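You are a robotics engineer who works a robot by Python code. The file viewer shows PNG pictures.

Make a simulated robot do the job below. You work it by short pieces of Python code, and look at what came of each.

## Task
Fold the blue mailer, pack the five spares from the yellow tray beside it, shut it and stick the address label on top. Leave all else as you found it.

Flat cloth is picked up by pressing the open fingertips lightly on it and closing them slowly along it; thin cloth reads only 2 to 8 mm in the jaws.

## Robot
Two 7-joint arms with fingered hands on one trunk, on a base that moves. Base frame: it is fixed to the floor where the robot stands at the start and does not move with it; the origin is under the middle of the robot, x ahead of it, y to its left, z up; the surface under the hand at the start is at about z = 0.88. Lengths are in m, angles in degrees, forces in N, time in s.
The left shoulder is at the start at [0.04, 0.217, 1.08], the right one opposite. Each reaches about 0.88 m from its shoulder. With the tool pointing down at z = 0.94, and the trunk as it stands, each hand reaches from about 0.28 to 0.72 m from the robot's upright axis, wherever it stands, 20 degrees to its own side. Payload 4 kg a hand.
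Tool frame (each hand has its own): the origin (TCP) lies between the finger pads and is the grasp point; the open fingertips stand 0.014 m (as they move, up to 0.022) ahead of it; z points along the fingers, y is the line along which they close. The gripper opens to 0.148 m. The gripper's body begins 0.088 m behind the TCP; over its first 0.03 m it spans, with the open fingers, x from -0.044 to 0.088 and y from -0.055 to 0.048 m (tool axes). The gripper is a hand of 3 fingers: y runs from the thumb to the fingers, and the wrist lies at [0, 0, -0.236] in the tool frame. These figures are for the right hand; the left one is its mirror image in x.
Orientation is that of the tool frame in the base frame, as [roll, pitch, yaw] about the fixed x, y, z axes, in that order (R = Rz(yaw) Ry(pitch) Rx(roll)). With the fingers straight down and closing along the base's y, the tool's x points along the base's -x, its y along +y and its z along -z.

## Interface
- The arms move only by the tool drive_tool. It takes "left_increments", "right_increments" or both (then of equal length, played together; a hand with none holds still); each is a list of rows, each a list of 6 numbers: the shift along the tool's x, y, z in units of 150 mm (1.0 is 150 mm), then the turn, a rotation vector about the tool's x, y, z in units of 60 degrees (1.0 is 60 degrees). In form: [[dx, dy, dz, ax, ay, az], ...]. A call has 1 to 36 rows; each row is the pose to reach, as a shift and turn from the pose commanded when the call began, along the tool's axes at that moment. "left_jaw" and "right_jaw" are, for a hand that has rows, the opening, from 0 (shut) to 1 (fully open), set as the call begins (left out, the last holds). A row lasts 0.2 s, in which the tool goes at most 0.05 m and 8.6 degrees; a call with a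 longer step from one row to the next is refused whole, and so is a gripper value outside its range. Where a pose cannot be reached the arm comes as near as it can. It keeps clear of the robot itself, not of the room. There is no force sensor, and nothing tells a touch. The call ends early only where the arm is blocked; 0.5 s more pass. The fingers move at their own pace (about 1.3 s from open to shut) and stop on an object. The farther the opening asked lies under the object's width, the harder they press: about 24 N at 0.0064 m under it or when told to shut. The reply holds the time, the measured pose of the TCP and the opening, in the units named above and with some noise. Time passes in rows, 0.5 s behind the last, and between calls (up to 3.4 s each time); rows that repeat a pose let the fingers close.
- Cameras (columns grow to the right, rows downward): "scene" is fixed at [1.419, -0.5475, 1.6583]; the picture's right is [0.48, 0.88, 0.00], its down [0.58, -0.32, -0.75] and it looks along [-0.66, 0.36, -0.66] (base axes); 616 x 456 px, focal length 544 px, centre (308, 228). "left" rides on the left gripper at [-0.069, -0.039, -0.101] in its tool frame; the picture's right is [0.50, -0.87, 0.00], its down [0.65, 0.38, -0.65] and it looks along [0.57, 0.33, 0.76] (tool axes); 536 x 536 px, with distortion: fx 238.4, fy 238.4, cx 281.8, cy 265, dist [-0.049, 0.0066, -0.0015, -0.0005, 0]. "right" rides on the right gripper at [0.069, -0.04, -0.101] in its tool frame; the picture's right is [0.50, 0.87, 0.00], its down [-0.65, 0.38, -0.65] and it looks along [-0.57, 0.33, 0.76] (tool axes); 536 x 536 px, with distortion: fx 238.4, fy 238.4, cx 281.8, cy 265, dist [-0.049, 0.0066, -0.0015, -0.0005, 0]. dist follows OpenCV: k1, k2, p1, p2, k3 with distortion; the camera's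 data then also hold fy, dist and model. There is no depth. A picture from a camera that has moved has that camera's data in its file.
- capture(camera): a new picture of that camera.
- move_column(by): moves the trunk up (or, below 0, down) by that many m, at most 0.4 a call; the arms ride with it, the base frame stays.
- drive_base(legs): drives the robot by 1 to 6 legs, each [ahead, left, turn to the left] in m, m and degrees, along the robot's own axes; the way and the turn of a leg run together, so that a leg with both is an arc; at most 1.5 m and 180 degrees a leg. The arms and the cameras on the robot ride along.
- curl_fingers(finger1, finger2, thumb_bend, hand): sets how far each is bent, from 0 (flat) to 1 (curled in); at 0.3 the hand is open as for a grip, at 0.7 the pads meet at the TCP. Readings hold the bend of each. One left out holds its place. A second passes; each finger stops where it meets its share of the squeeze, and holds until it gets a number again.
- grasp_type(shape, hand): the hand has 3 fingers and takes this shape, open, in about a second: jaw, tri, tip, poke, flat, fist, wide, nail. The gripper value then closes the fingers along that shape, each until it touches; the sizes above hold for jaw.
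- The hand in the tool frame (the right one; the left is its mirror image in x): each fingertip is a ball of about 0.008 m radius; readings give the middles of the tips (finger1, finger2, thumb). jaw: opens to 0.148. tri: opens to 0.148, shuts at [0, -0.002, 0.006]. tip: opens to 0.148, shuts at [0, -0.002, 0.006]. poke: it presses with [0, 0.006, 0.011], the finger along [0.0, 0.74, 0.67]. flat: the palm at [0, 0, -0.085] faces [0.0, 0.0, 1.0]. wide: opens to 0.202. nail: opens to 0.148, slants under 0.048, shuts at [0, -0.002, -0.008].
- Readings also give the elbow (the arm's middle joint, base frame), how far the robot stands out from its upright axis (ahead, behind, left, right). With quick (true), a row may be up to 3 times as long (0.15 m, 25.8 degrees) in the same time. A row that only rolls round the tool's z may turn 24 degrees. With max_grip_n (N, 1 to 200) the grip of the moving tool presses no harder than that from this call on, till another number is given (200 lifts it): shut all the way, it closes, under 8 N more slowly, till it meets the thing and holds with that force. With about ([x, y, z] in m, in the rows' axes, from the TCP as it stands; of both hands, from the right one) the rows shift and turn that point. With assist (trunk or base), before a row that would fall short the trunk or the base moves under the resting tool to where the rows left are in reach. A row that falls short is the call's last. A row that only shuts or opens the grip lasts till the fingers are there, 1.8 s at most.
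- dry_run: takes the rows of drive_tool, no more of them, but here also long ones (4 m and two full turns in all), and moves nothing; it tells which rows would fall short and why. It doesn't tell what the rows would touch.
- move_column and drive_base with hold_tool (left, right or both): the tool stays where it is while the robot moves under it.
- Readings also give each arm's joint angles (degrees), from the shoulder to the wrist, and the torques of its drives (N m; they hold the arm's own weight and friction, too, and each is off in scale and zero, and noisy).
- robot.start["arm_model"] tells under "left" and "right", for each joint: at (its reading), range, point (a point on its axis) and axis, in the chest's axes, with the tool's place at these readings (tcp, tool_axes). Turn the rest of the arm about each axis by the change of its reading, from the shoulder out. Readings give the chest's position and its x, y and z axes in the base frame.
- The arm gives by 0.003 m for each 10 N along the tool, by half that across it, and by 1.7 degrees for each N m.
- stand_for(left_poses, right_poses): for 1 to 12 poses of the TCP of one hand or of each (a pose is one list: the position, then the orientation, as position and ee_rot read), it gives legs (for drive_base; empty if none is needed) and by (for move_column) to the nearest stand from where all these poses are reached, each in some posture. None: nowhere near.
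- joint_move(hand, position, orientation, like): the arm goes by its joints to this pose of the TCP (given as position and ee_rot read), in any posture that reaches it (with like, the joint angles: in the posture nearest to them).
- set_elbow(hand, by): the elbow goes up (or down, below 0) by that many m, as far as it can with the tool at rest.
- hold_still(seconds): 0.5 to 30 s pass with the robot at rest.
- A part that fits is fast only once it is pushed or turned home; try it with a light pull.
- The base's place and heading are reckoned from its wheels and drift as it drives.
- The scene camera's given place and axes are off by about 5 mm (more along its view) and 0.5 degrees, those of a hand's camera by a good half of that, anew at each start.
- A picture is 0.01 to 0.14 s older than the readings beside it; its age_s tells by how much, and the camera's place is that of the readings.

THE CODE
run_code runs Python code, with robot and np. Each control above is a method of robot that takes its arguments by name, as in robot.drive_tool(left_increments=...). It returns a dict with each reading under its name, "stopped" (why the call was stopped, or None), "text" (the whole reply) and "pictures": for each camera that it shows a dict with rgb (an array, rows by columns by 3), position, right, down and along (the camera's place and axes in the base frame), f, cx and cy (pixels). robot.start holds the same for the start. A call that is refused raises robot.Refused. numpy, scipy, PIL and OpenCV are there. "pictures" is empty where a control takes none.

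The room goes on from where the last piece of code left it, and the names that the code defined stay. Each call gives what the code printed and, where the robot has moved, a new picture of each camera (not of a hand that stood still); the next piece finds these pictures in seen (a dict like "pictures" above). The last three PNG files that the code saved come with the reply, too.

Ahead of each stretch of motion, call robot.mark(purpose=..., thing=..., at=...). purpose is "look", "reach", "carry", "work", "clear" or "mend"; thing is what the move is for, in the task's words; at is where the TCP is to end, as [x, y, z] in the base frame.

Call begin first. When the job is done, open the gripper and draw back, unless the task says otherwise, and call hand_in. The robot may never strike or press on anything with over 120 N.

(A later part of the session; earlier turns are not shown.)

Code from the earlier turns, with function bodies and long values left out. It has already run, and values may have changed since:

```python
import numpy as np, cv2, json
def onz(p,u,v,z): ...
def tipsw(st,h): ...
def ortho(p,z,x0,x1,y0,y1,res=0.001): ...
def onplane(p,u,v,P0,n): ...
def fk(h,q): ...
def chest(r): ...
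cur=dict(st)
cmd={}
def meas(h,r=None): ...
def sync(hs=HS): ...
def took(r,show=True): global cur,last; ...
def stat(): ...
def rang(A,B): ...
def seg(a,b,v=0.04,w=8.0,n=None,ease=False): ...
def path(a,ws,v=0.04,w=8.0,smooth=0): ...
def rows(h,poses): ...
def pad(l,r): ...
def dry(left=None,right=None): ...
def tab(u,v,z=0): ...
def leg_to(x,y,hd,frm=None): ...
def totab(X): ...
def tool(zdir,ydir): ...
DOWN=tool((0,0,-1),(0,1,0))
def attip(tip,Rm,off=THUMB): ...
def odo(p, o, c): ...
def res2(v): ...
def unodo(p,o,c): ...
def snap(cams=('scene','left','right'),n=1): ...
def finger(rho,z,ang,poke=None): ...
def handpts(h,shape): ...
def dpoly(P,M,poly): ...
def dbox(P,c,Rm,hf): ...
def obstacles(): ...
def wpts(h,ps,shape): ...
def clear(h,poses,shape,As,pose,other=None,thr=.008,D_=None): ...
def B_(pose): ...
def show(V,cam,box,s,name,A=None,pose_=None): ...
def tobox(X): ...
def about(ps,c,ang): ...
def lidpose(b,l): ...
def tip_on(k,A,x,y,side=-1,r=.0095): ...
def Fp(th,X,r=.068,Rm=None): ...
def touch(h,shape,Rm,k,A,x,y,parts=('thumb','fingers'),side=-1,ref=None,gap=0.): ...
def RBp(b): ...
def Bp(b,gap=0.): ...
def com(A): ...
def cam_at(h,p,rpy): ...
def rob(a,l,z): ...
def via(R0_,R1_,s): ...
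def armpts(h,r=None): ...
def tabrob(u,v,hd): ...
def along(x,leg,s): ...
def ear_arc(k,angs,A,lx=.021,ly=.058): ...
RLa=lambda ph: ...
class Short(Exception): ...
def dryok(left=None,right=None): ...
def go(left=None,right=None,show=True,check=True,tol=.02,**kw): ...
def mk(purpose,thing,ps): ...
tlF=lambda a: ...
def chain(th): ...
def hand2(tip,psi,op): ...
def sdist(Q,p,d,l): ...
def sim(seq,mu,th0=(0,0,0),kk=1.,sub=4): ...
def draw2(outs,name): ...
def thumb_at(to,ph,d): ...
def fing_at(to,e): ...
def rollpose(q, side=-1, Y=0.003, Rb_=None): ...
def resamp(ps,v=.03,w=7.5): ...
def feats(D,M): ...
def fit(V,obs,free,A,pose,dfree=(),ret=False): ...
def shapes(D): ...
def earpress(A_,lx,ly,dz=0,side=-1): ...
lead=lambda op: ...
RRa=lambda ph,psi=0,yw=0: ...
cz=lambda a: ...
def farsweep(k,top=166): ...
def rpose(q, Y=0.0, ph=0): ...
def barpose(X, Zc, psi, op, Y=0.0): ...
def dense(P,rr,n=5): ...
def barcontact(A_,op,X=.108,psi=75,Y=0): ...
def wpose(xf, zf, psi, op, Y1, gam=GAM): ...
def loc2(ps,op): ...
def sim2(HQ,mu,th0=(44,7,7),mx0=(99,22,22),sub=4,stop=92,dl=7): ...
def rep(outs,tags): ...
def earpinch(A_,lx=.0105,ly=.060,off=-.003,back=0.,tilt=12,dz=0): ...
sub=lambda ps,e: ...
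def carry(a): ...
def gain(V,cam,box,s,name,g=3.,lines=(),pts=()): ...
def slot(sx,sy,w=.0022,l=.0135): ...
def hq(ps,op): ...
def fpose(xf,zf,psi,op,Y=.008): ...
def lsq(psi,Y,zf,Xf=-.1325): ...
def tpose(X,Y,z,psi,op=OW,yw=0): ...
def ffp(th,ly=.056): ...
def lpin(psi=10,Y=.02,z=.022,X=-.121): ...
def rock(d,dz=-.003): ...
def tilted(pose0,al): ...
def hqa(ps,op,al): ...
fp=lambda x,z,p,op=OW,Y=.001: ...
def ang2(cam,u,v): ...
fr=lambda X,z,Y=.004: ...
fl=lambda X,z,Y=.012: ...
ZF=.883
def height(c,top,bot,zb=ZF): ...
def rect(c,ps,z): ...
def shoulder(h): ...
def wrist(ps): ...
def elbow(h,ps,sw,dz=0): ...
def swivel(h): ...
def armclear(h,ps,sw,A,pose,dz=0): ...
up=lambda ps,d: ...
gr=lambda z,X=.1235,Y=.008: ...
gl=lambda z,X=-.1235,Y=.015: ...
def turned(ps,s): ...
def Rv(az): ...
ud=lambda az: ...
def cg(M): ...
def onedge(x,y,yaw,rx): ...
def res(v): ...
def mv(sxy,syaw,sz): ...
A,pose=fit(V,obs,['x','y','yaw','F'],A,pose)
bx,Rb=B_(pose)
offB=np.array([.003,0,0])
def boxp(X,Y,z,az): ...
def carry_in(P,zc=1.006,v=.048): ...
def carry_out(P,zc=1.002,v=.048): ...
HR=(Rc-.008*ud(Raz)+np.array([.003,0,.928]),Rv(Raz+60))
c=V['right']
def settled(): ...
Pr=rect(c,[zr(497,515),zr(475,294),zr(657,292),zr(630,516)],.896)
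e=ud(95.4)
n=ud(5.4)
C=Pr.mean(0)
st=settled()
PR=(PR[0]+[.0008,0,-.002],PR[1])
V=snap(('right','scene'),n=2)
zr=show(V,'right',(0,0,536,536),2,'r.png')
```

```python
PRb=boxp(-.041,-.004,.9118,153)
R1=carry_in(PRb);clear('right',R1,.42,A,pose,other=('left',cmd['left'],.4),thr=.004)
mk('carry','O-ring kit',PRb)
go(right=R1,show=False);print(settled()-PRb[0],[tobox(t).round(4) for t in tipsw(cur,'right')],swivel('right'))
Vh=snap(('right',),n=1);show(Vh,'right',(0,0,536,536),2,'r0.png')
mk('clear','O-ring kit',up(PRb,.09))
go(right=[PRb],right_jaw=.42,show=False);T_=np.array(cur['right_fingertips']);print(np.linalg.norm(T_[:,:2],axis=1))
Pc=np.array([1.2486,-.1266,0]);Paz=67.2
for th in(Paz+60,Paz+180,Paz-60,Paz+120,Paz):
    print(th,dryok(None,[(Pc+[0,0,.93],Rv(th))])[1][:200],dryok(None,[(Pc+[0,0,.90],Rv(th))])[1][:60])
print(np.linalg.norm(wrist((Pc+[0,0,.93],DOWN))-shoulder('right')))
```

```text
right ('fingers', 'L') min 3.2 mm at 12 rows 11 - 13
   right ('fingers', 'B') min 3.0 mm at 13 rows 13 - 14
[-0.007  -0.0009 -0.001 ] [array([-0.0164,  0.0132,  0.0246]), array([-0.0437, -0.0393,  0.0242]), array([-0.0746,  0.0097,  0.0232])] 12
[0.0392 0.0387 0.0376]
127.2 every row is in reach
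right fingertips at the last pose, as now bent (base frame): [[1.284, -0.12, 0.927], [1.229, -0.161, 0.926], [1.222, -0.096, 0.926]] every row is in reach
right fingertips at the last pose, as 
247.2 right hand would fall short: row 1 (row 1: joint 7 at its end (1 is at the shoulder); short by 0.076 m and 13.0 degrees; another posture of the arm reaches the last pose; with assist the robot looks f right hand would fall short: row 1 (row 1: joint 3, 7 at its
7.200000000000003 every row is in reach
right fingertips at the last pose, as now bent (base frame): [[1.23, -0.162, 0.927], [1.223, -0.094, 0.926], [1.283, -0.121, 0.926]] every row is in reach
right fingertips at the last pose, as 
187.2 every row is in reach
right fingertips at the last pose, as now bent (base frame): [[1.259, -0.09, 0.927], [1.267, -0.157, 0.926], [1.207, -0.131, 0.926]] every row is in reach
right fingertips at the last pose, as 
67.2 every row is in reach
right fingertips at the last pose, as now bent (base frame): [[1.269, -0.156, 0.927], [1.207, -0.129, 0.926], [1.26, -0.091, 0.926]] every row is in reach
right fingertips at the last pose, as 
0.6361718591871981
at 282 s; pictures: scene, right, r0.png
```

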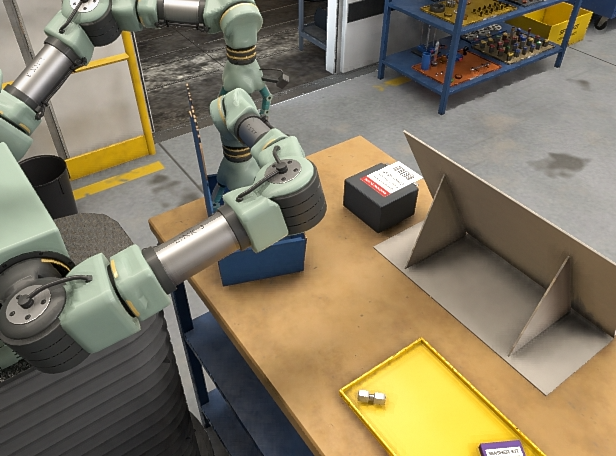

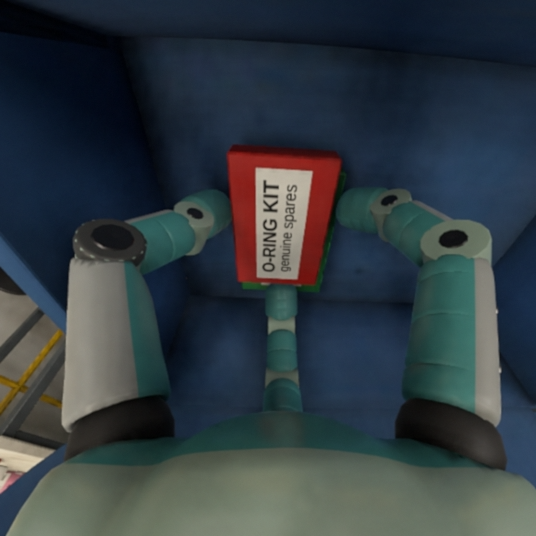

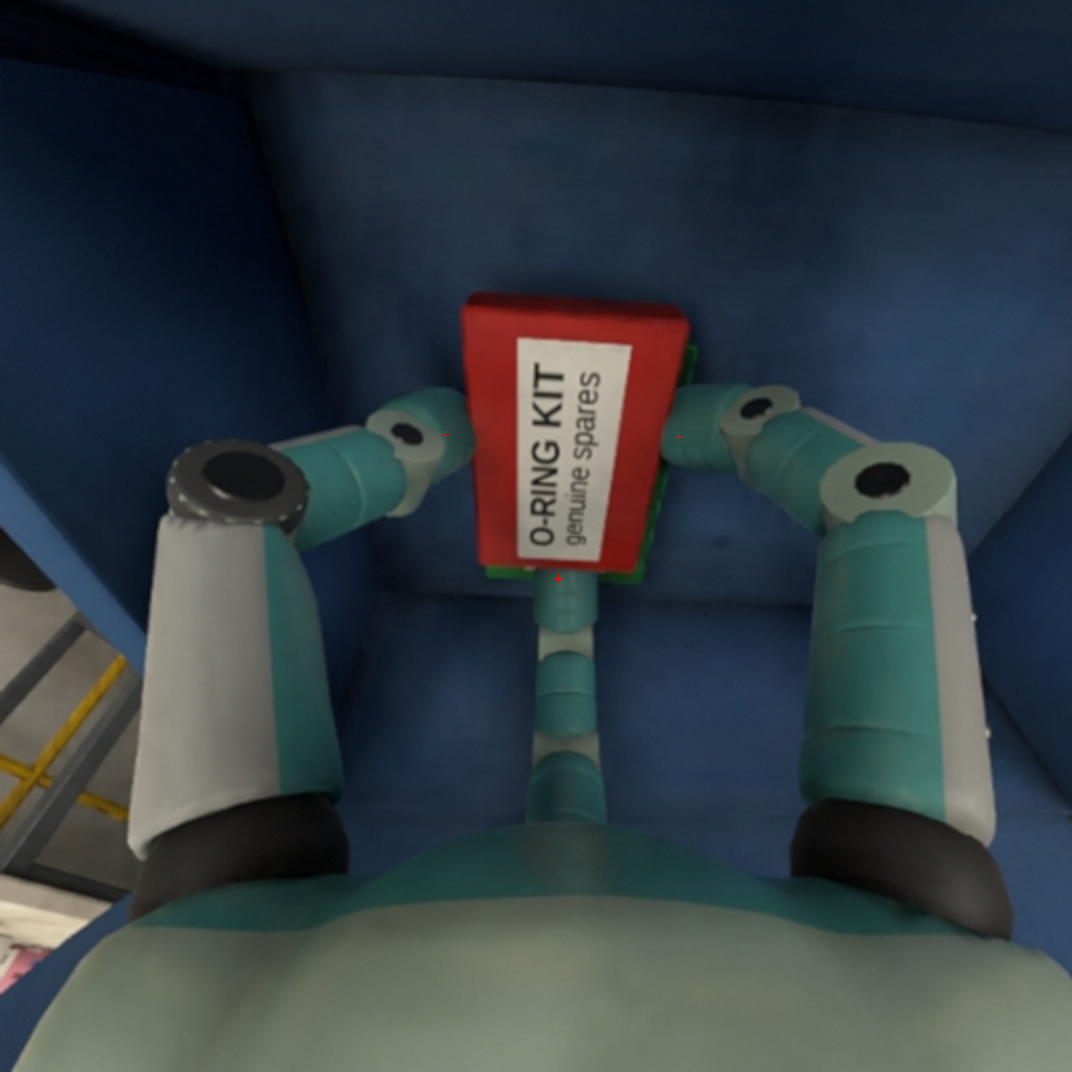

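```python
HP=(Pc-.015*ud(Paz)+np.array([.003,0,.93]),Rv(Paz+60))
R1=carry_out(HP);print(len(R1));clear('right',R1,.42,A,pose,thr=.003)
mk('reach','washer kit',HP)
go(right=R1)
V=snap(n=4);zr=show(V,'right',(0,0,536,536),2,'r.png');show(V,'scene',(130,70,410,300),4,'s.png',A,pose);print(swivel('right'))
```

```text
17
left [ 0.4382 -0.1663  1.0238] [179.9, 0.0, -106.7] err mm [0.1 0.3 1.2] deg [-0.1 -0.   0.2] gap 0.0597 bend [0.54, 0.54, 0.54] 
   q [122.6, 20.2, -118.8, 70.6, -88.9, 104.3, -106.7] tau [19.04, 0.24, 5.19, -3.66, -0.17, -0.03, 0.06] elb [0.3074, -0.4171, 1.2605]
right [ 1.2419 -0.1389  0.9339] [179.9, 0.0, 37.4] err mm [-3.9  1.5  3.9] deg [-0.1  0.  -0.2] gap 0.0626 bend [0.53, 0.53, 0.53] 
   q [115.7, 61.8, -121.8, 45.5, -112.2, 112.0, -84.8] tau [11.03, -6.2, 5.53, -0.74, 0.08, -0.01, 0.05] elb [1.1584, -0.4126, 1.1557]
t 287.0 chest [0.6737, -0.7064, 1.0848]
14
at 287 s; pictures: scene, right, r.png, s.png
```

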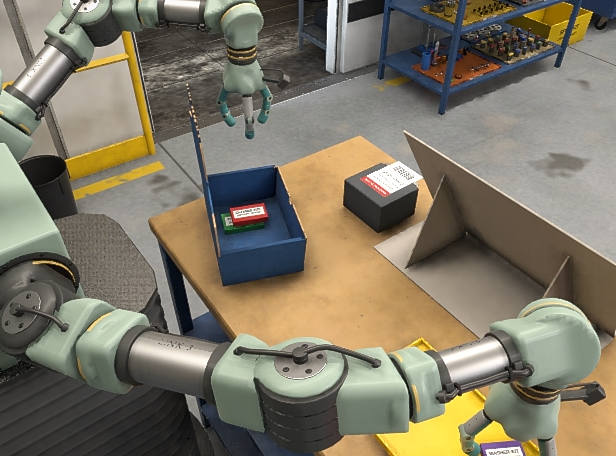

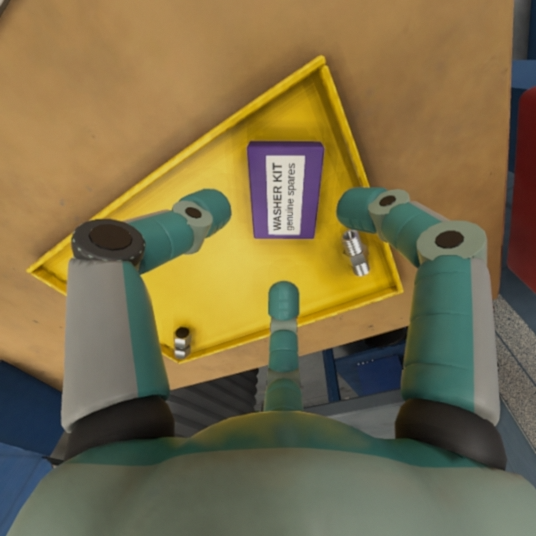

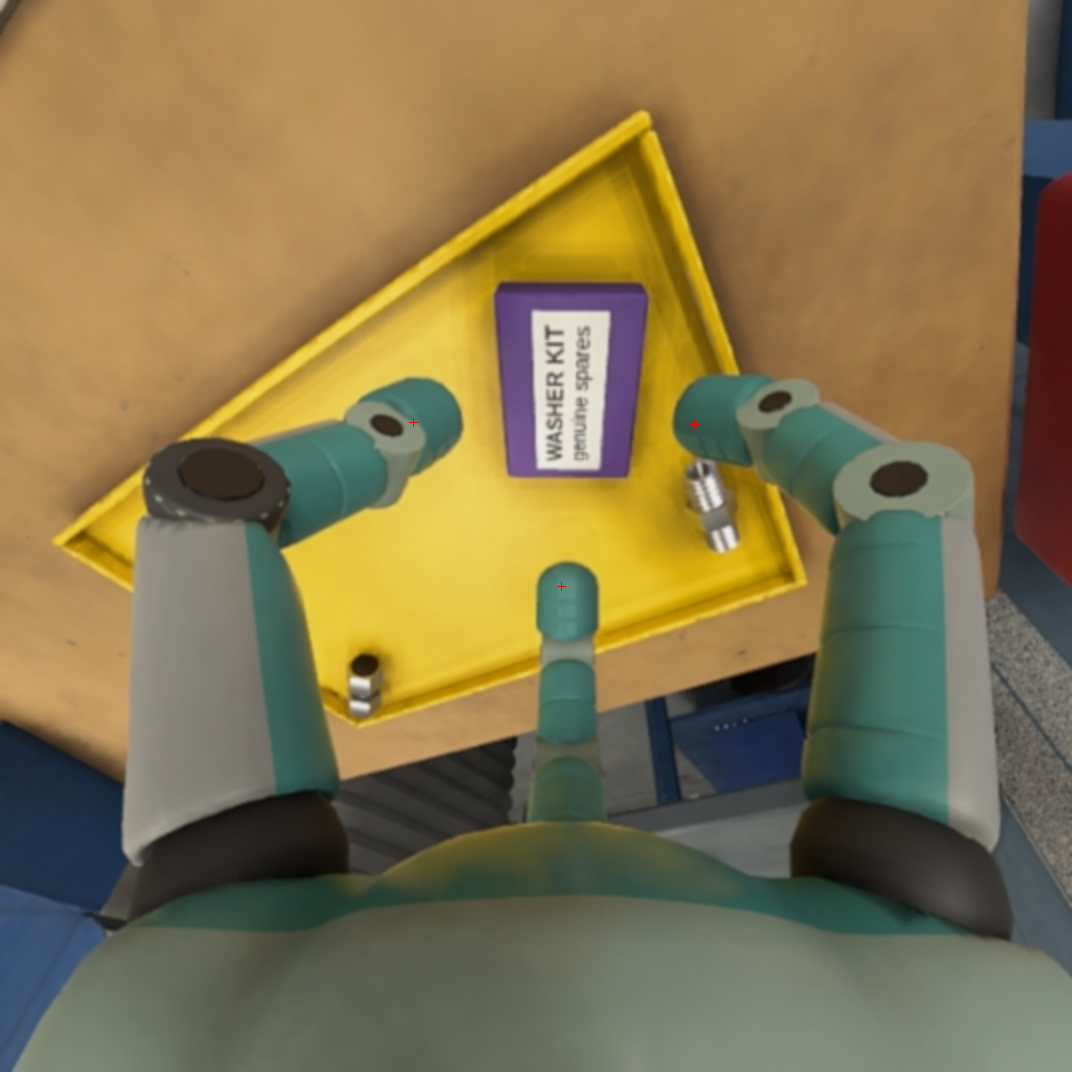

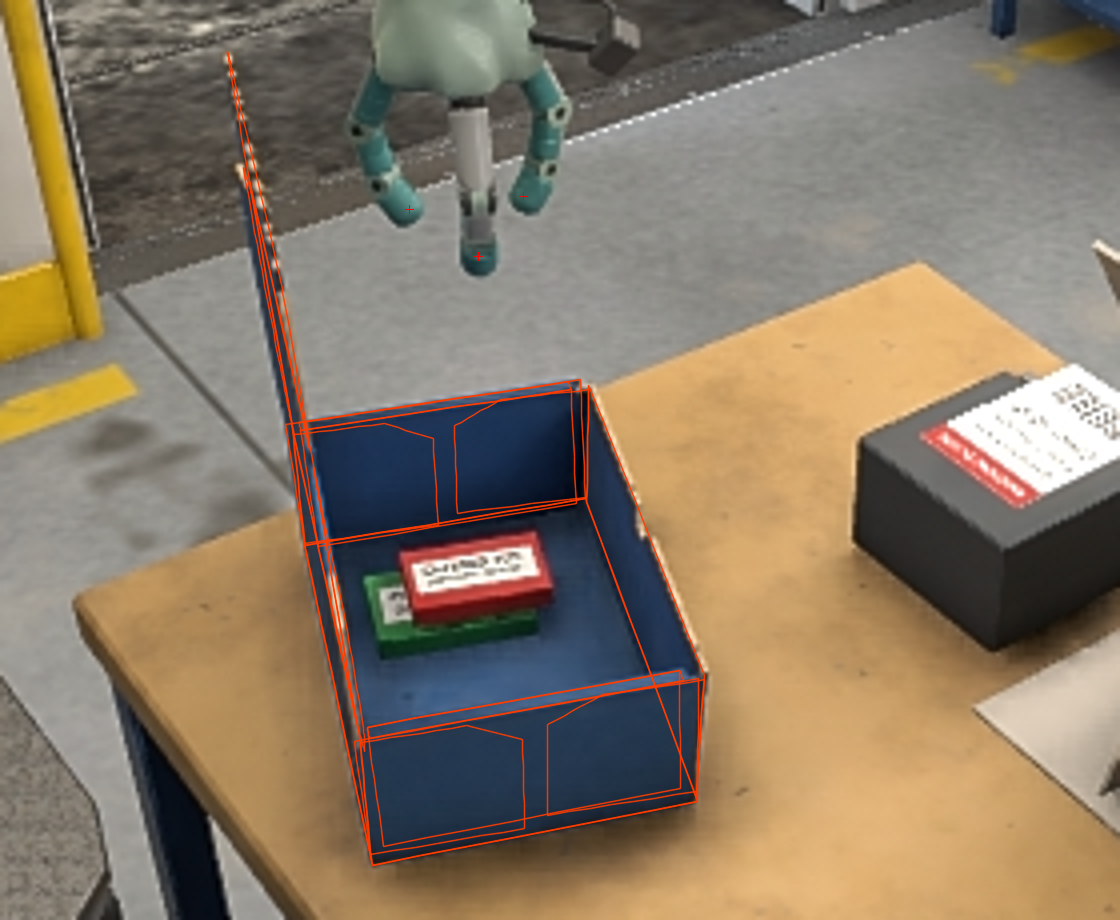

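```python
import inspect, time
V=snap(n=3)
zr=show(V,'right',(0,0,536,536),2,'r.png')
zs=show(V,'scene',(0,0,616,456),2,'s.png')
stat(); print(tipsw(cur,'right'))
print(settled())
```

```text
left [ 0.4382 -0.1663  1.0238] [179.9, 0.0, -106.7] err mm [0.1 0.3 1.2] deg [-0.1 -0.   0.2] gap 0.0597 bend [0.54, 0.54, 0.54] 
   q [122.6, 20.2, -118.8, 70.6, -88.9, 104.3, -106.7] tau [19.04, 0.24, 5.19, -3.66, -0.17, -0.03, 0.06] elb [0.3074, -0.4171, 1.2605]
right [ 1.2419 -0.1389  0.9339] [179.9, 0.0, 37.4] err mm [-3.9  1.5  3.9] deg [-0.1  0.  -0.2] gap 0.0626 bend [0.53, 0.53, 0.53] 
   q [115.7, 61.8, -121.8, 45.5, -112.2, 112.0, -84.8] tau [11.03, -6.2, 5.53, -0.74, 0.08, -0.01, 0.05] elb [1.1584, -0.4126, 1.1557]
t 287.0 chest [0.6737, -0.7064, 1.0848]
[[ 1.2808 -0.1343  0.9279]
 [ 1.2282 -0.1753  0.9276]
 [ 1.2181 -0.1074  0.9285]]
[ 1.2427 -0.1416  0.9324]
at 287 s; pictures: r.png, s.png
```

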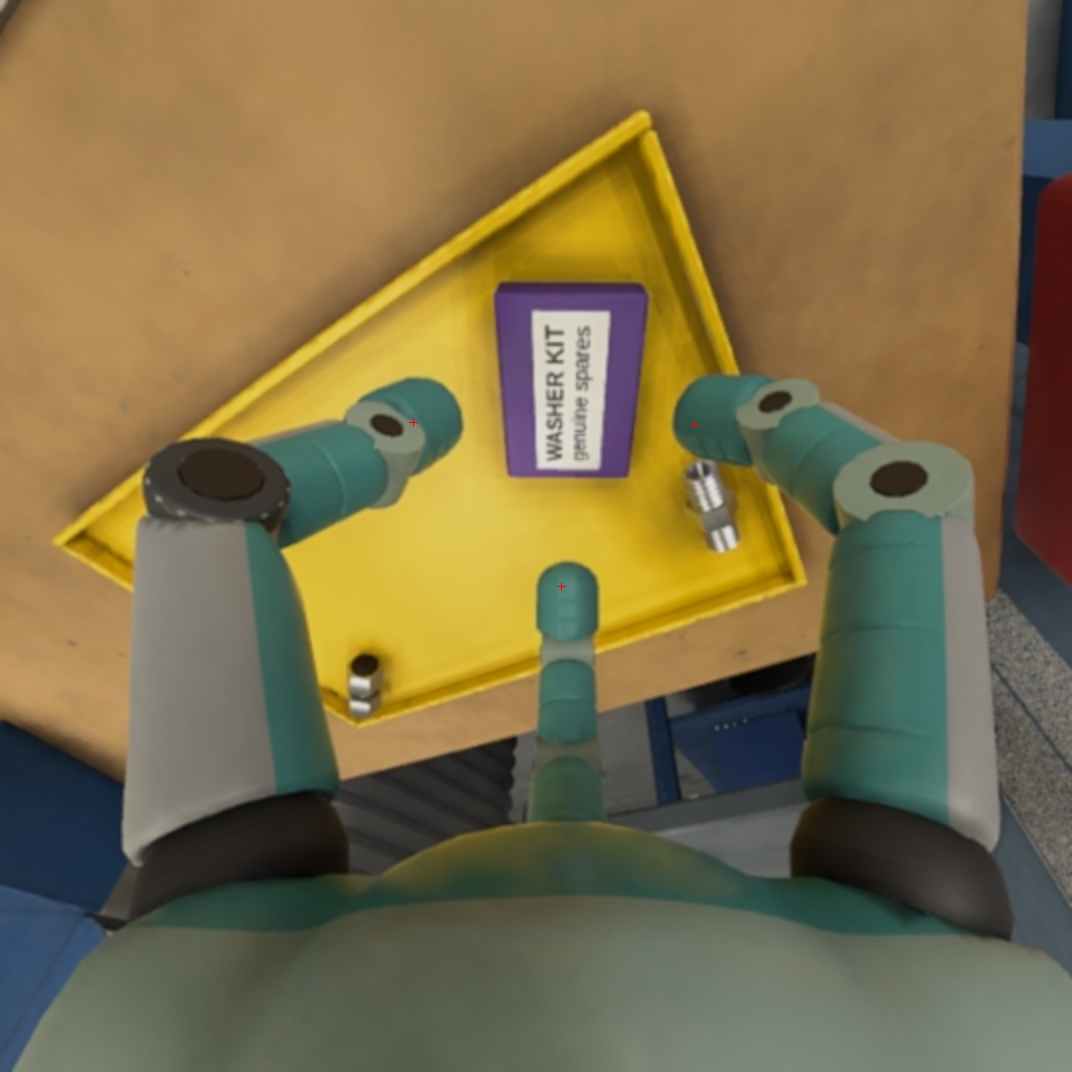

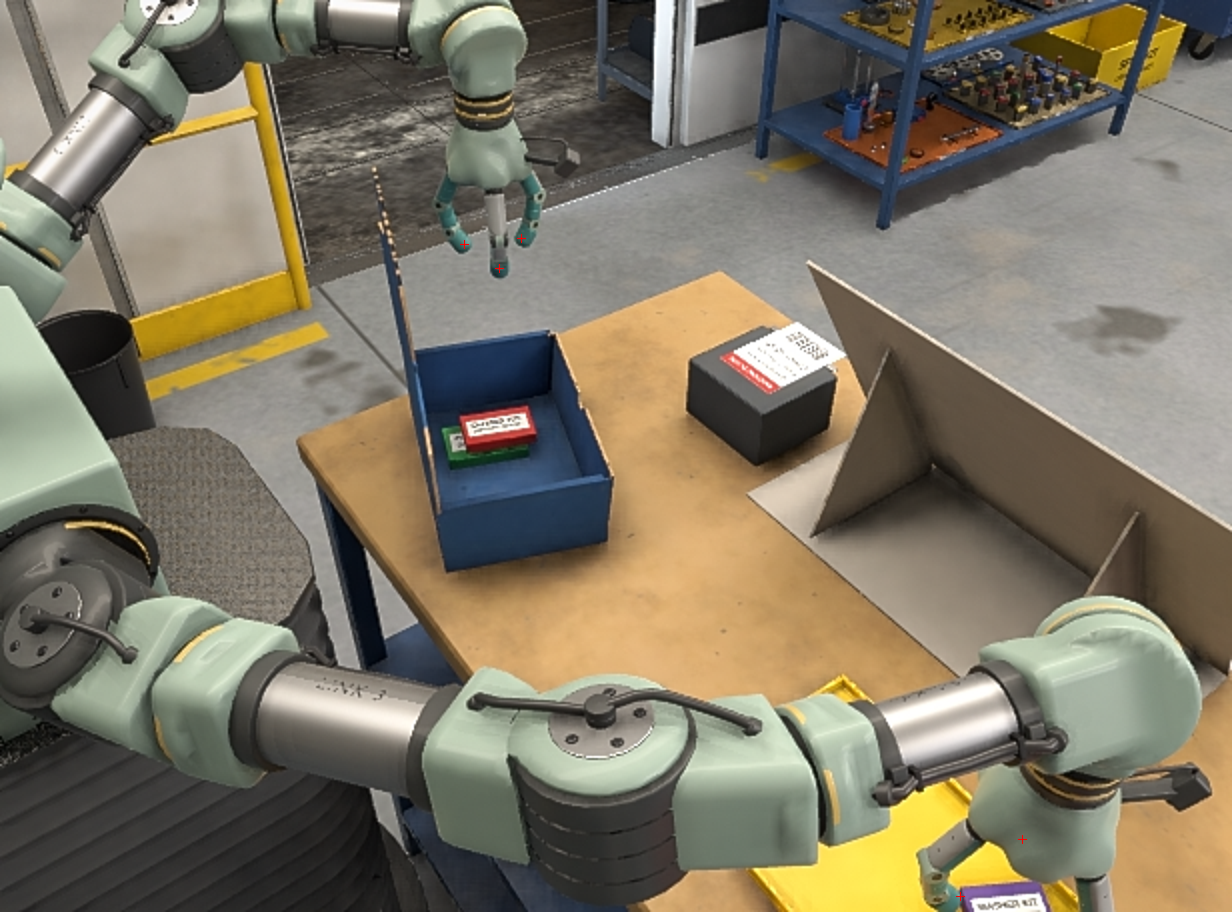

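```python
c=V['right']
Pp=rect(c,[zr(495,295),zr(648,296),zr(628,477),zr(508,476)][::-1][1:]+[zr(508,476)],.8965)
print(Pp)
for p in [(645,135),(700,300),(790,578)]: print('rim',onz(c,*zr(*p),.890))
for p in [(700,470),(724,545)]: print('nip',onz(c,*zr(*p),.892))
z2=show(V,'right',(320,210,400,290),10,'n.png')
z3=show(V,'right',(150,310,220,380),10,'u.png')
print(c['position'],settled(), offB, ZF)
```

```text
[ 1.25   -0.13    0.8965] L 0.0581 W 0.041 ang 66.8 157.1
[[ 1.2575 -0.1648  0.8965]
 [ 1.2802 -0.1112  0.8965]
 [ 1.2426 -0.0954  0.8965]
 [ 1.2196 -0.1487  0.8965]]
rim [ 1.2902 -0.0784  0.89  ]
rim [ 1.2939 -0.1197  0.89  ]
rim [ 1.3066 -0.2471  0.89  ]
nip [ 1.2814 -0.1748  0.892 ]
nip [ 1.2829 -0.2141  0.892 ]
[ 1.2727 -0.0708  1.0326] [ 1.2427 -0.1416  0.9324] [0.003 0.    0.   ] 0.883
at 287 s; pictures: n.png, u.png
```

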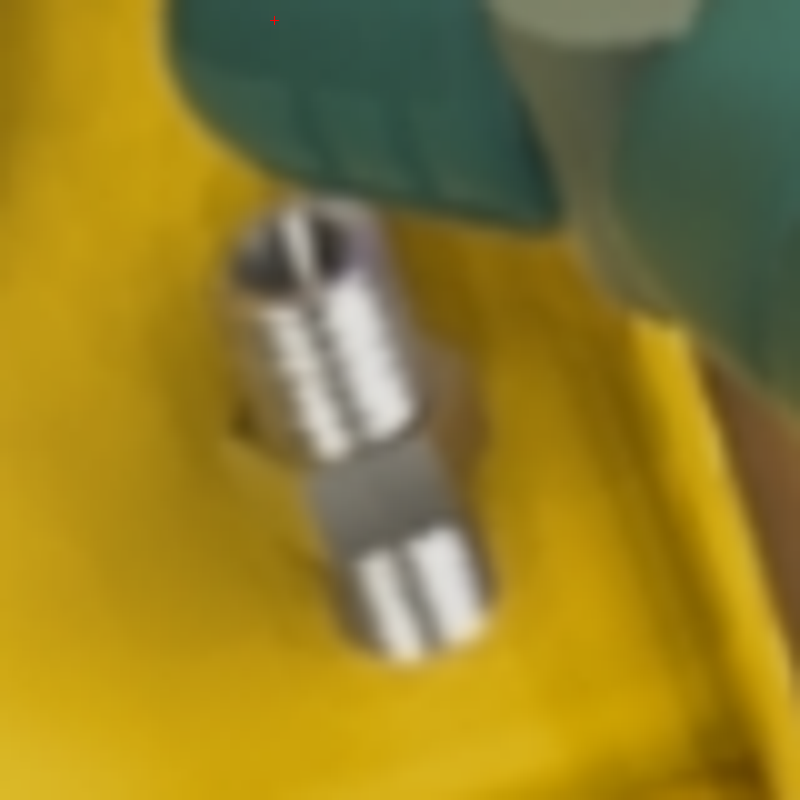

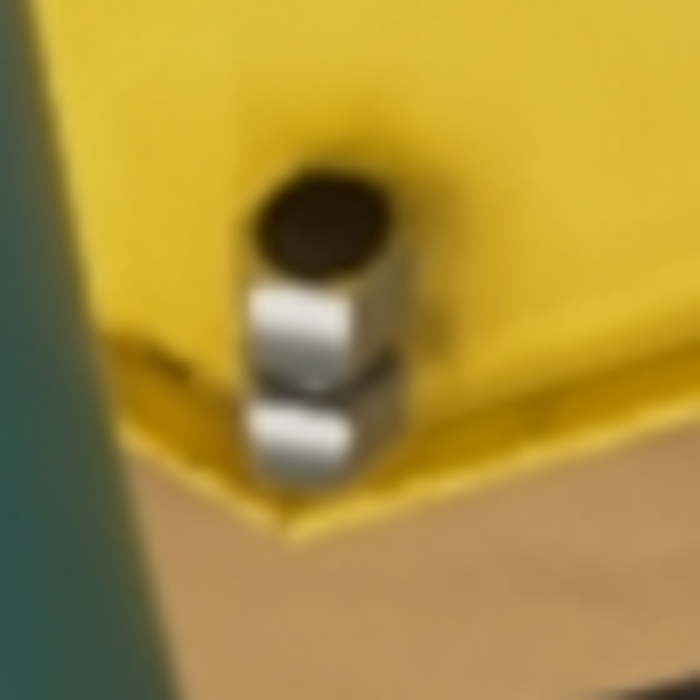

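```python
GP=(np.array([1.2462,-0.1404,0.8978]),HP[1])
mk('reach','washer kit (purple spare)',GP)
go(right=resamp([cmd['right'],(*up(GP,.008),.016),(*GP,.008)]))
print(settled(),tipsw(cur,'right'))
```

```text
left [ 0.4383 -0.1663  1.0238] [179.9, 0.0, -106.7] err mm [0.2 0.3 1.2] deg [-0.1 -0.   0.2] gap 0.0597 bend [0.54, 0.54, 0.54] 
   q [122.6, 20.2, -118.8, 70.6, -88.9, 104.3, -106.7] tau [19.74, 0.82, 4.68, -3.95, -0.04, 0.02, 0.11] elb [0.3074, -0.4171, 1.2605]
right [ 1.2417 -0.1386  0.9003] [179.9, 0.0, 37.4] err mm [-4.5  1.8  2.5] deg [-0.1  0.  -0.2] gap 0.0626 bend [0.53, 0.53, 0.53] 
   q [111.2, 63.2, -119.6, 47.3, -110.3, 107.2, -81.5] tau [10.02, -5.38, 5.37, -0.64, 0.19, -0.32, 0.03] elb [1.1652, -0.413, 1.1358]
t 288.1 chest [0.6738, -0.7063, 1.0848]
[ 1.243  -0.1407  0.9008] [[ 1.2806 -0.134   0.8943]
 [ 1.228  -0.175   0.894 ]
 [ 1.2179 -0.1071  0.8949]]
at 288 s; pictures: scene, right
```

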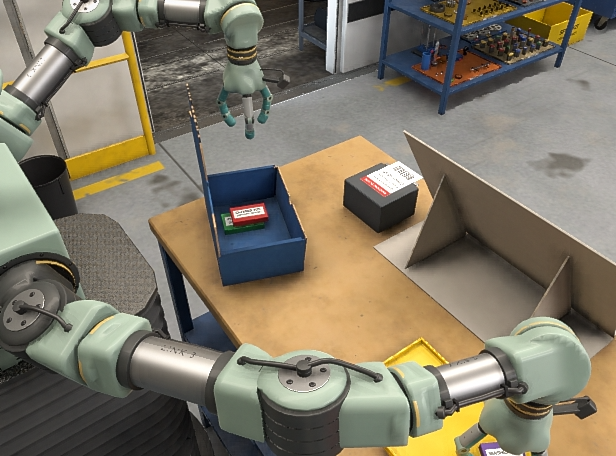

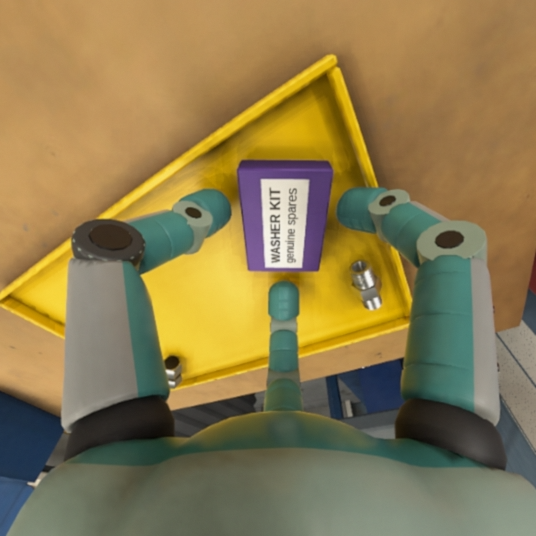

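```python
GP2=up(GP,-.0012)
go(right=[GP2]*5,right_jaw=0.0,max_grip_n=10)
print(settled(),tipsw(cur,'right'))
```

```text
left [ 0.438  -0.1666  1.0239] [179.9, 0.0, -106.7] err mm [-0.1  0.   1.3] deg [-0.1 -0.   0.2] gap 0.0597 bend [0.54, 0.54, 0.54] 
   q [122.6, 20.1, -118.8, 70.5, -88.9, 104.3, -106.8] tau [19.05, -0.28, 5.69, -3.8, -0.05, -0.02, 0.02] elb [0.3074, -0.4171, 1.2605]
right [ 1.2415 -0.1389  0.9   ] [179.9, -0.1, 37.3] err mm [-4.7  1.5  3.4] deg [-0.1  0.1 -0.1] gap 0.0451 bend [0.57, 0.61, 0.56] 
   q [111.0, 63.1, -119.5, 47.2, -110.2, 107.1, -81.4] tau [9.37, -5.55, 4.6, -0.48, 0.3, -0.14, -0.05] elb [1.1656, -0.4108, 1.1403]
t 289.7 chest [0.6748, -0.7064, 1.0841]
[ 1.2427 -0.1409  0.9004] [[ 1.2733 -0.1353  0.8939]
 [ 1.2323 -0.1619  0.8937]
 [ 1.2215 -0.1126  0.8944]]
at 290 s; pictures: scene, right
```

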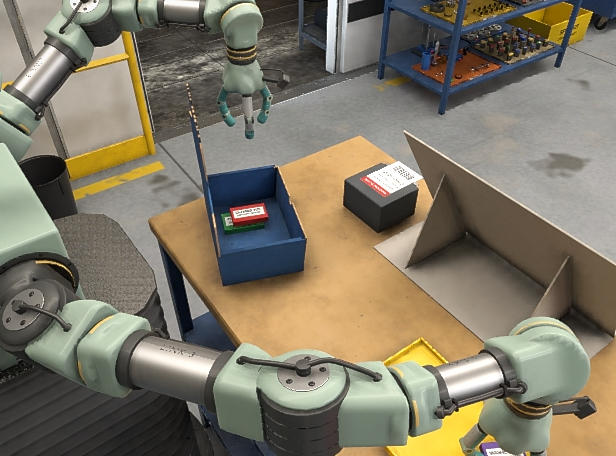

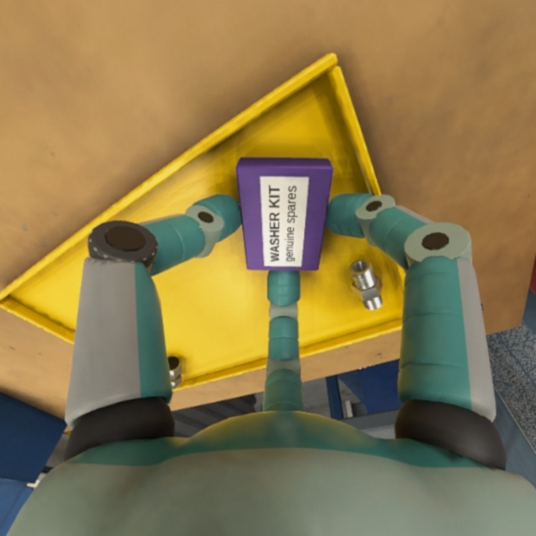

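```python
PP=boxp(-.041,-.006,.9245,150)
pth=carry_in(PP)
print(len(pth),dryok(None,pth))
try: print('sw',swivel('right'))
except Exception as e: print(e)
for sw in (10,20,30,40):
    print(sw,armclear('right',PP,sw,A,pose))
clear('right',pth,.33,A,pose,other=('left',cmd['left'],.4))
```

```text
19 (True, 'every row is in reach\nright fingertips at the last pose, as now bent (base frame): [[0.627, -0.243, 0.919], [0.591, -0.276, 0.919], [0.572, -0.23, 0.919]]')
sw 15
10 {'T': 0.075, 'L': 0.086, 'dN': 0.116, 'dF': 0.109}
20 {'T': 0.075, 'L': 0.086, 'dN': 0.116, 'dF': 0.114}
30 {'T': 0.075, 'L': 0.086, 'dN': 0.116, 'dF': 0.12}
40 {'T': 0.074, 'L': 0.086, 'dN': 0.116, 'dF': 0.125}
   right ('fingers', 'L') min 4.2 mm at 18 rows 15 - 18
   right ('fingers', 'B') min 4.2 mm at 18 rows 17 - 18
at 290 s; pictures: scene
```

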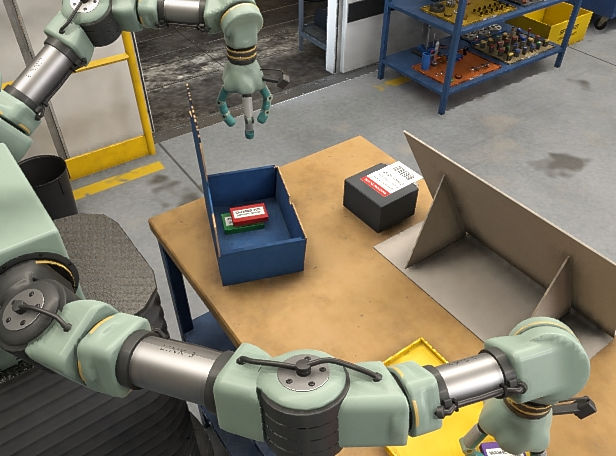

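```python
PP=boxp(-.043,-.001,.9235,150)
clear('right',[PP],.40,A,pose,other=('left',cmd['left'],.4))
pth=carry_in(PP)
mk('carry','washer kit (purple spare) into the mailer',PP)
go(right=pth)
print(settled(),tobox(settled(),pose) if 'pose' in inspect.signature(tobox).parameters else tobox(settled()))
```

```text
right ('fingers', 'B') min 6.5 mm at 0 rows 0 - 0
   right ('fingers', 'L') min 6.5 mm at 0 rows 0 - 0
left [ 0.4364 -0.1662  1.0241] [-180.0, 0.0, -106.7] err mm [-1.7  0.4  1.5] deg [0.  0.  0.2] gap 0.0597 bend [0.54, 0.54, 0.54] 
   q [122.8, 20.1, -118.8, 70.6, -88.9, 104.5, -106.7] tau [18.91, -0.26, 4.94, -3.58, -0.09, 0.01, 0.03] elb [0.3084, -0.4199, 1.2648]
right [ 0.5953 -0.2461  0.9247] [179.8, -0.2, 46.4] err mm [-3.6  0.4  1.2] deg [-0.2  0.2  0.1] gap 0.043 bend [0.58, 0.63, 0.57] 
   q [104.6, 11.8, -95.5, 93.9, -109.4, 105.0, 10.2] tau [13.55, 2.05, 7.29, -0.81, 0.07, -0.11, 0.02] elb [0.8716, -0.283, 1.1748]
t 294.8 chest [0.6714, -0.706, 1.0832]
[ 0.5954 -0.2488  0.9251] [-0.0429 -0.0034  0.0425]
at 295 s; pictures: scene, right
```

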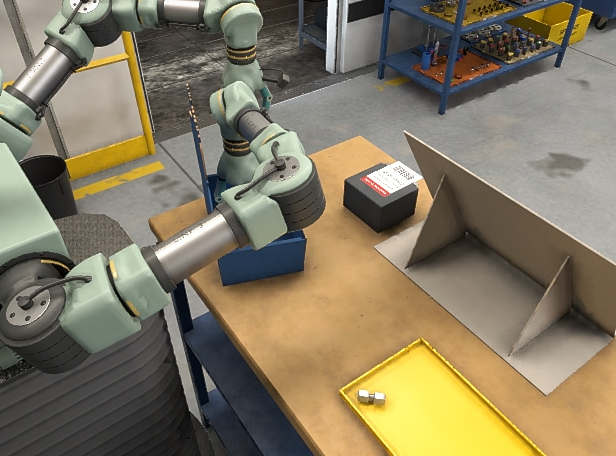

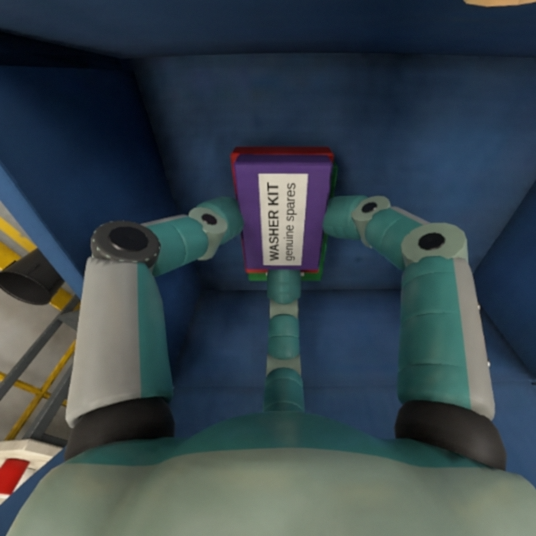

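```python
mk('clear','washer kit (purple spare)',PP)
go(right=[PP]*2,right_jaw=.41)
print(tipsw(cur,'right'))
Nc=np.array([1.2822,-0.1945,0]);NA=92.
HN=(Nc-.016*ud(NA-90)+[.004,0,.928],Rv(NA-30))
pth=carry_out(HN)
print(len(pth),dryok(None,pth))
clear('right',pth,.41,A,pose,other=('left',cmd['left'],.4))
```

```text
left [ 0.4364 -0.1663  1.0241] [-180.0, 0.0, -106.7] err mm [-1.7  0.3  1.5] deg [0.  0.  0.2] gap 0.0597 bend [0.54, 0.54, 0.54] 
   q [122.8, 20.1, -118.8, 70.6, -88.9, 104.5, -106.7] tau [19.23, 0.36, 5.67, -3.3, -0.08, 0.03, 0.0] elb [0.3076, -0.4175, 1.2613]
right [ 0.5953 -0.2462  0.9249] [179.8, -0.2, 46.4] err mm [-3.6  0.3  1.4] deg [-0.2  0.2  0.1] gap 0.061 bend [0.54, 0.54, 0.53] 
   q [104.6, 11.8, -95.5, 93.9, -109.4, 105.0, 10.2] tau [13.64, 1.28, 7.33, -1.04, 0.13, -0.11, 0.0] elb [0.8716, -0.283, 1.1748]
t 296.2 chest [0.6713, -0.7061, 1.0832]
[[ 0.6316 -0.2361  0.9193]
 [ 0.5857 -0.283   0.9184]
 [ 0.5678 -0.2199  0.9192]]
18 (True, 'every row is in reach\nright fingertips at the last pose, as now bent (base frame): [[1.287, -0.227, 0.924], [1.229, -0.196, 0.924], [1.285, -0.161, 0.924]]')
   right ('fingers', 'L') min 6.5 mm at 0 rows 0 - 1
at 296 s; pictures: scene, right
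```

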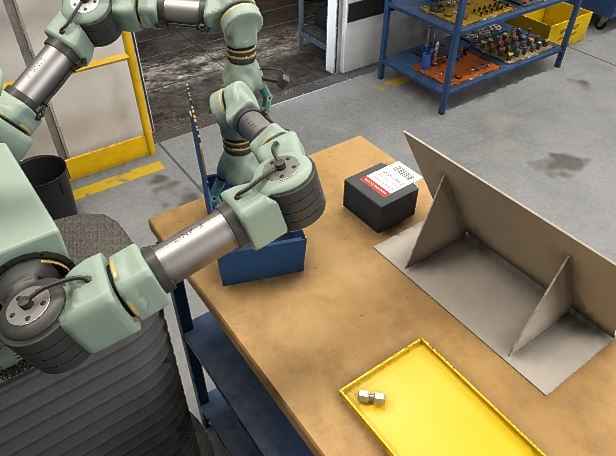

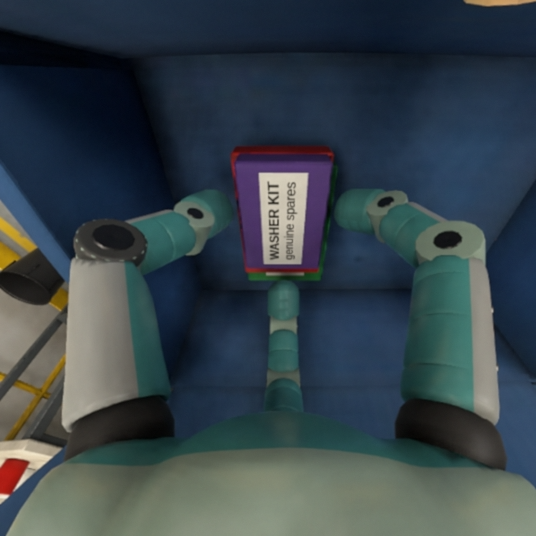

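```python
mk('reach','threaded nipple (spare)',HN)
go(right=pth)
V=snap(n=3)
zr=show(V,'right',(0,0,536,536),2,'r.png')
z2=show(V,'right',(220,160,340,280),8,'n.png')
print(settled(),tipsw(cur,'right'))
```

```text
left [ 0.4385 -0.1654  1.0228] [179.9, 0.0, -106.7] err mm [0.4 1.2 0.2] deg [-0.1 -0.   0.2] gap 0.0597 bend [0.54, 0.54, 0.54] 
   q [122.6, 20.2, -118.8, 70.5, -88.9, 104.3, -106.8] tau [19.55, -0.53, 5.5, -4.01, -0.09, 0.03, 0.06] elb [0.3077, -0.4194, 1.2655]
right [ 1.2668 -0.1929  0.9292] [-180.0, -0.2, -28.1] err mm [-3.4  2.2  1.2] deg [-0.   0.2  0.1] gap 0.061 bend [0.54, 0.54, 0.53] 
   q [117.6, 73.5, -113.6, 59.1, -125.3, 118.6, -19.1] tau [8.25, -8.37, 6.45, 0.12, 0.2, -0.14, 0.04] elb [1.2006, -0.4676, 1.1343]
t 301.1 chest [0.6731, -0.7074, 1.0844]
[ 1.2667 -0.1949  0.9292] [[ 1.2862 -0.2251  0.9235]
 [ 1.2288 -0.1935  0.9227]
 [ 1.2849 -0.1593  0.9236]]
at 301 s; pictures: scene, right, r.png, n.png
```

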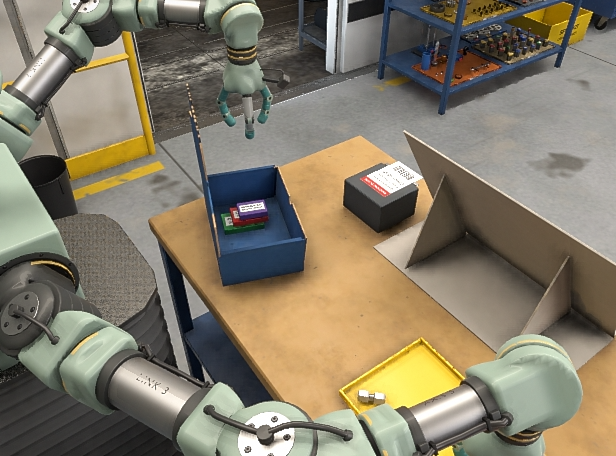

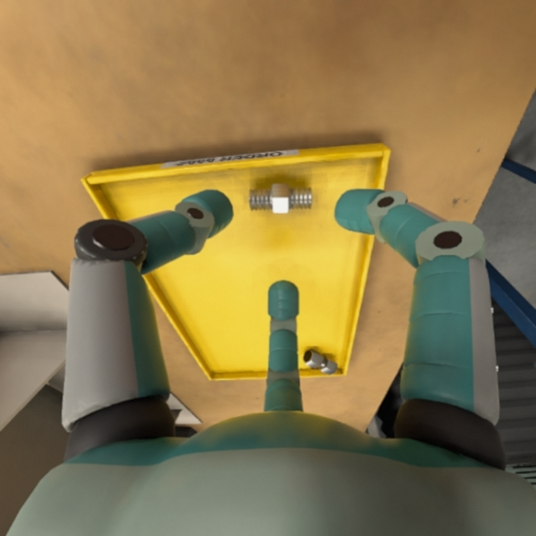

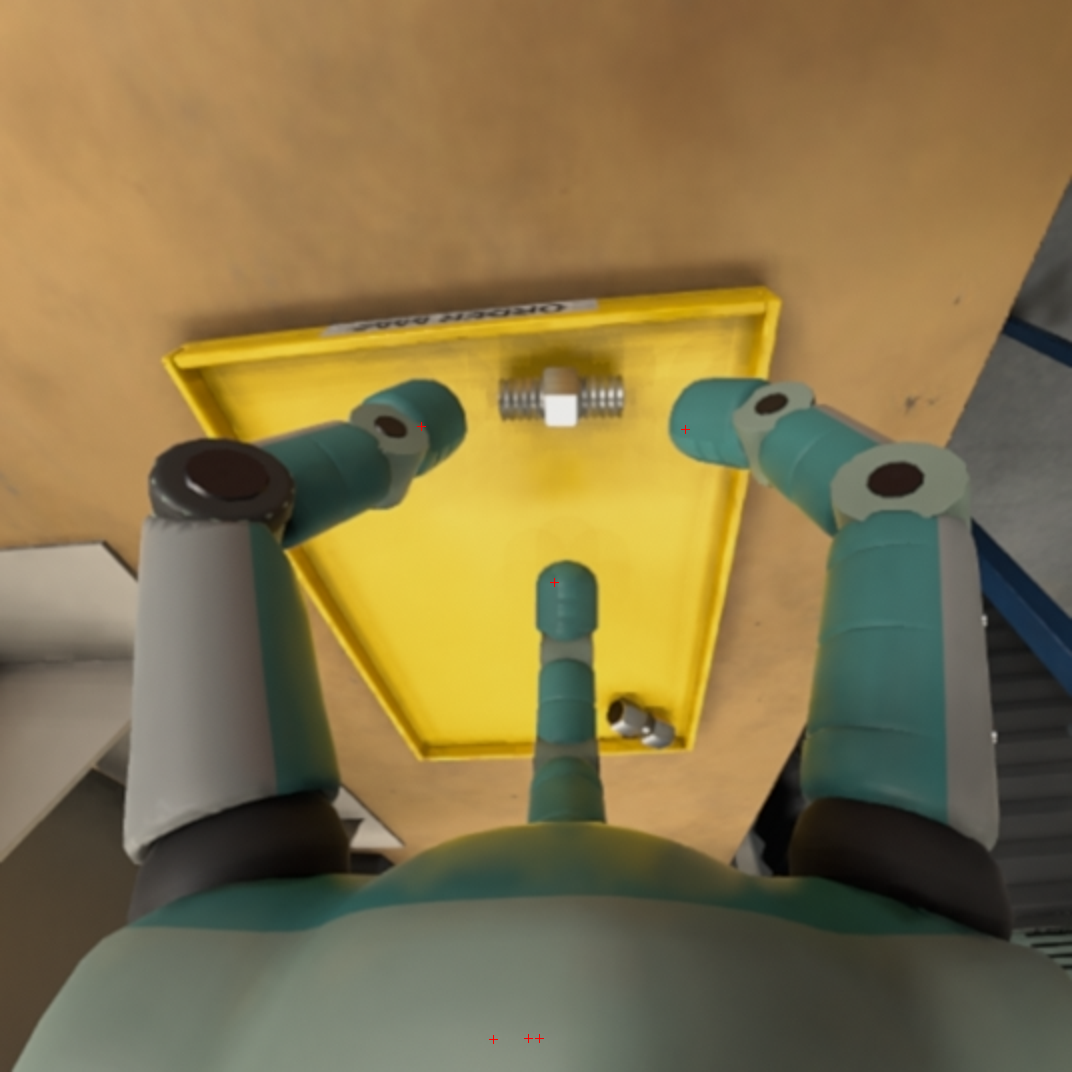

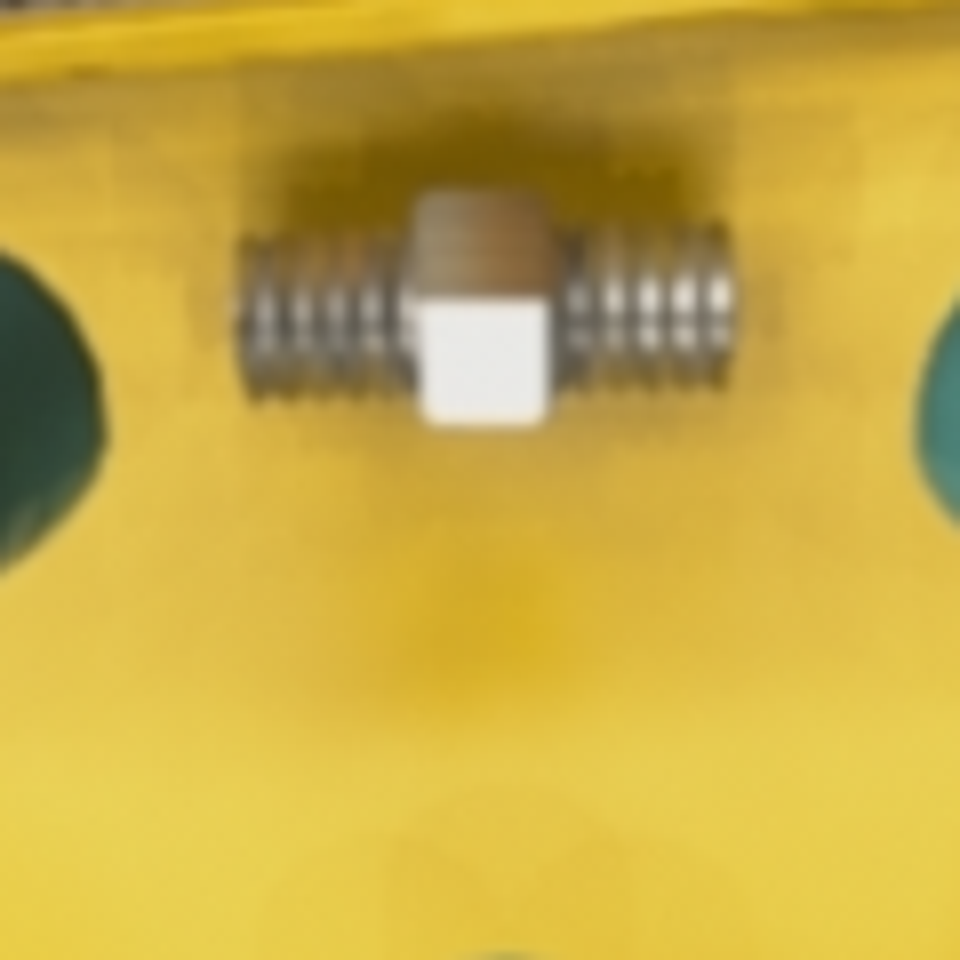

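```python
c=V['right']
for z in (.891,.893,.895):
    a=onz(c,*z2(240,322),z);b=onz(c,*z2(733,305),z);print(z,a,b,(a+b)/2,np.linalg.norm(a-b),np.degrees(np.arctan2(*(a-b)[1::-1])))
print('dia',np.linalg.norm(onz(c,*z2(320,238),.893)-onz(c,*z2(320,400),.893)))
print('hex',onz(c,*z2(485,425),.9015),onz(c,*z2(485,297),.9015),onz(c,*z2(485,188),.893))
z3=show(V,'right',(285,330,365,390),12,'u.png')
print(np.array(cur['right_fingertips']), c['position'])
Vn=V
```

```text
0.891 [ 1.2767 -0.1752  0.891 ] [ 1.2794 -0.2135  0.891 ] [ 1.2781 -0.1943  0.891 ] 0.03833676284249816 94.0210462423946
0.893 [ 1.2777 -0.1755  0.893 ] [ 1.2803 -0.2132  0.893 ] [ 1.279  -0.1943  0.893 ] 0.03778414896081791 94.02104624239448
0.895 [ 1.2787 -0.1757  0.895 ] [ 1.2813 -0.2129  0.895 ] [ 1.28   -0.1943  0.895 ] 0.03723153507913769 94.02104624239469
dia 0.01335607071158799
hex [ 1.2741 -0.1944  0.9015] [ 1.2842 -0.1941  0.9015] [ 1.2888 -0.194   0.893 ]
[[ 0.0323  0.0193  0.0058]
 [-0.0333  0.0184  0.0064]
 [ 0.0001 -0.0381  0.0056]] [ 1.3432 -0.1928  1.0297]
at 301 s; pictures: u.png
```

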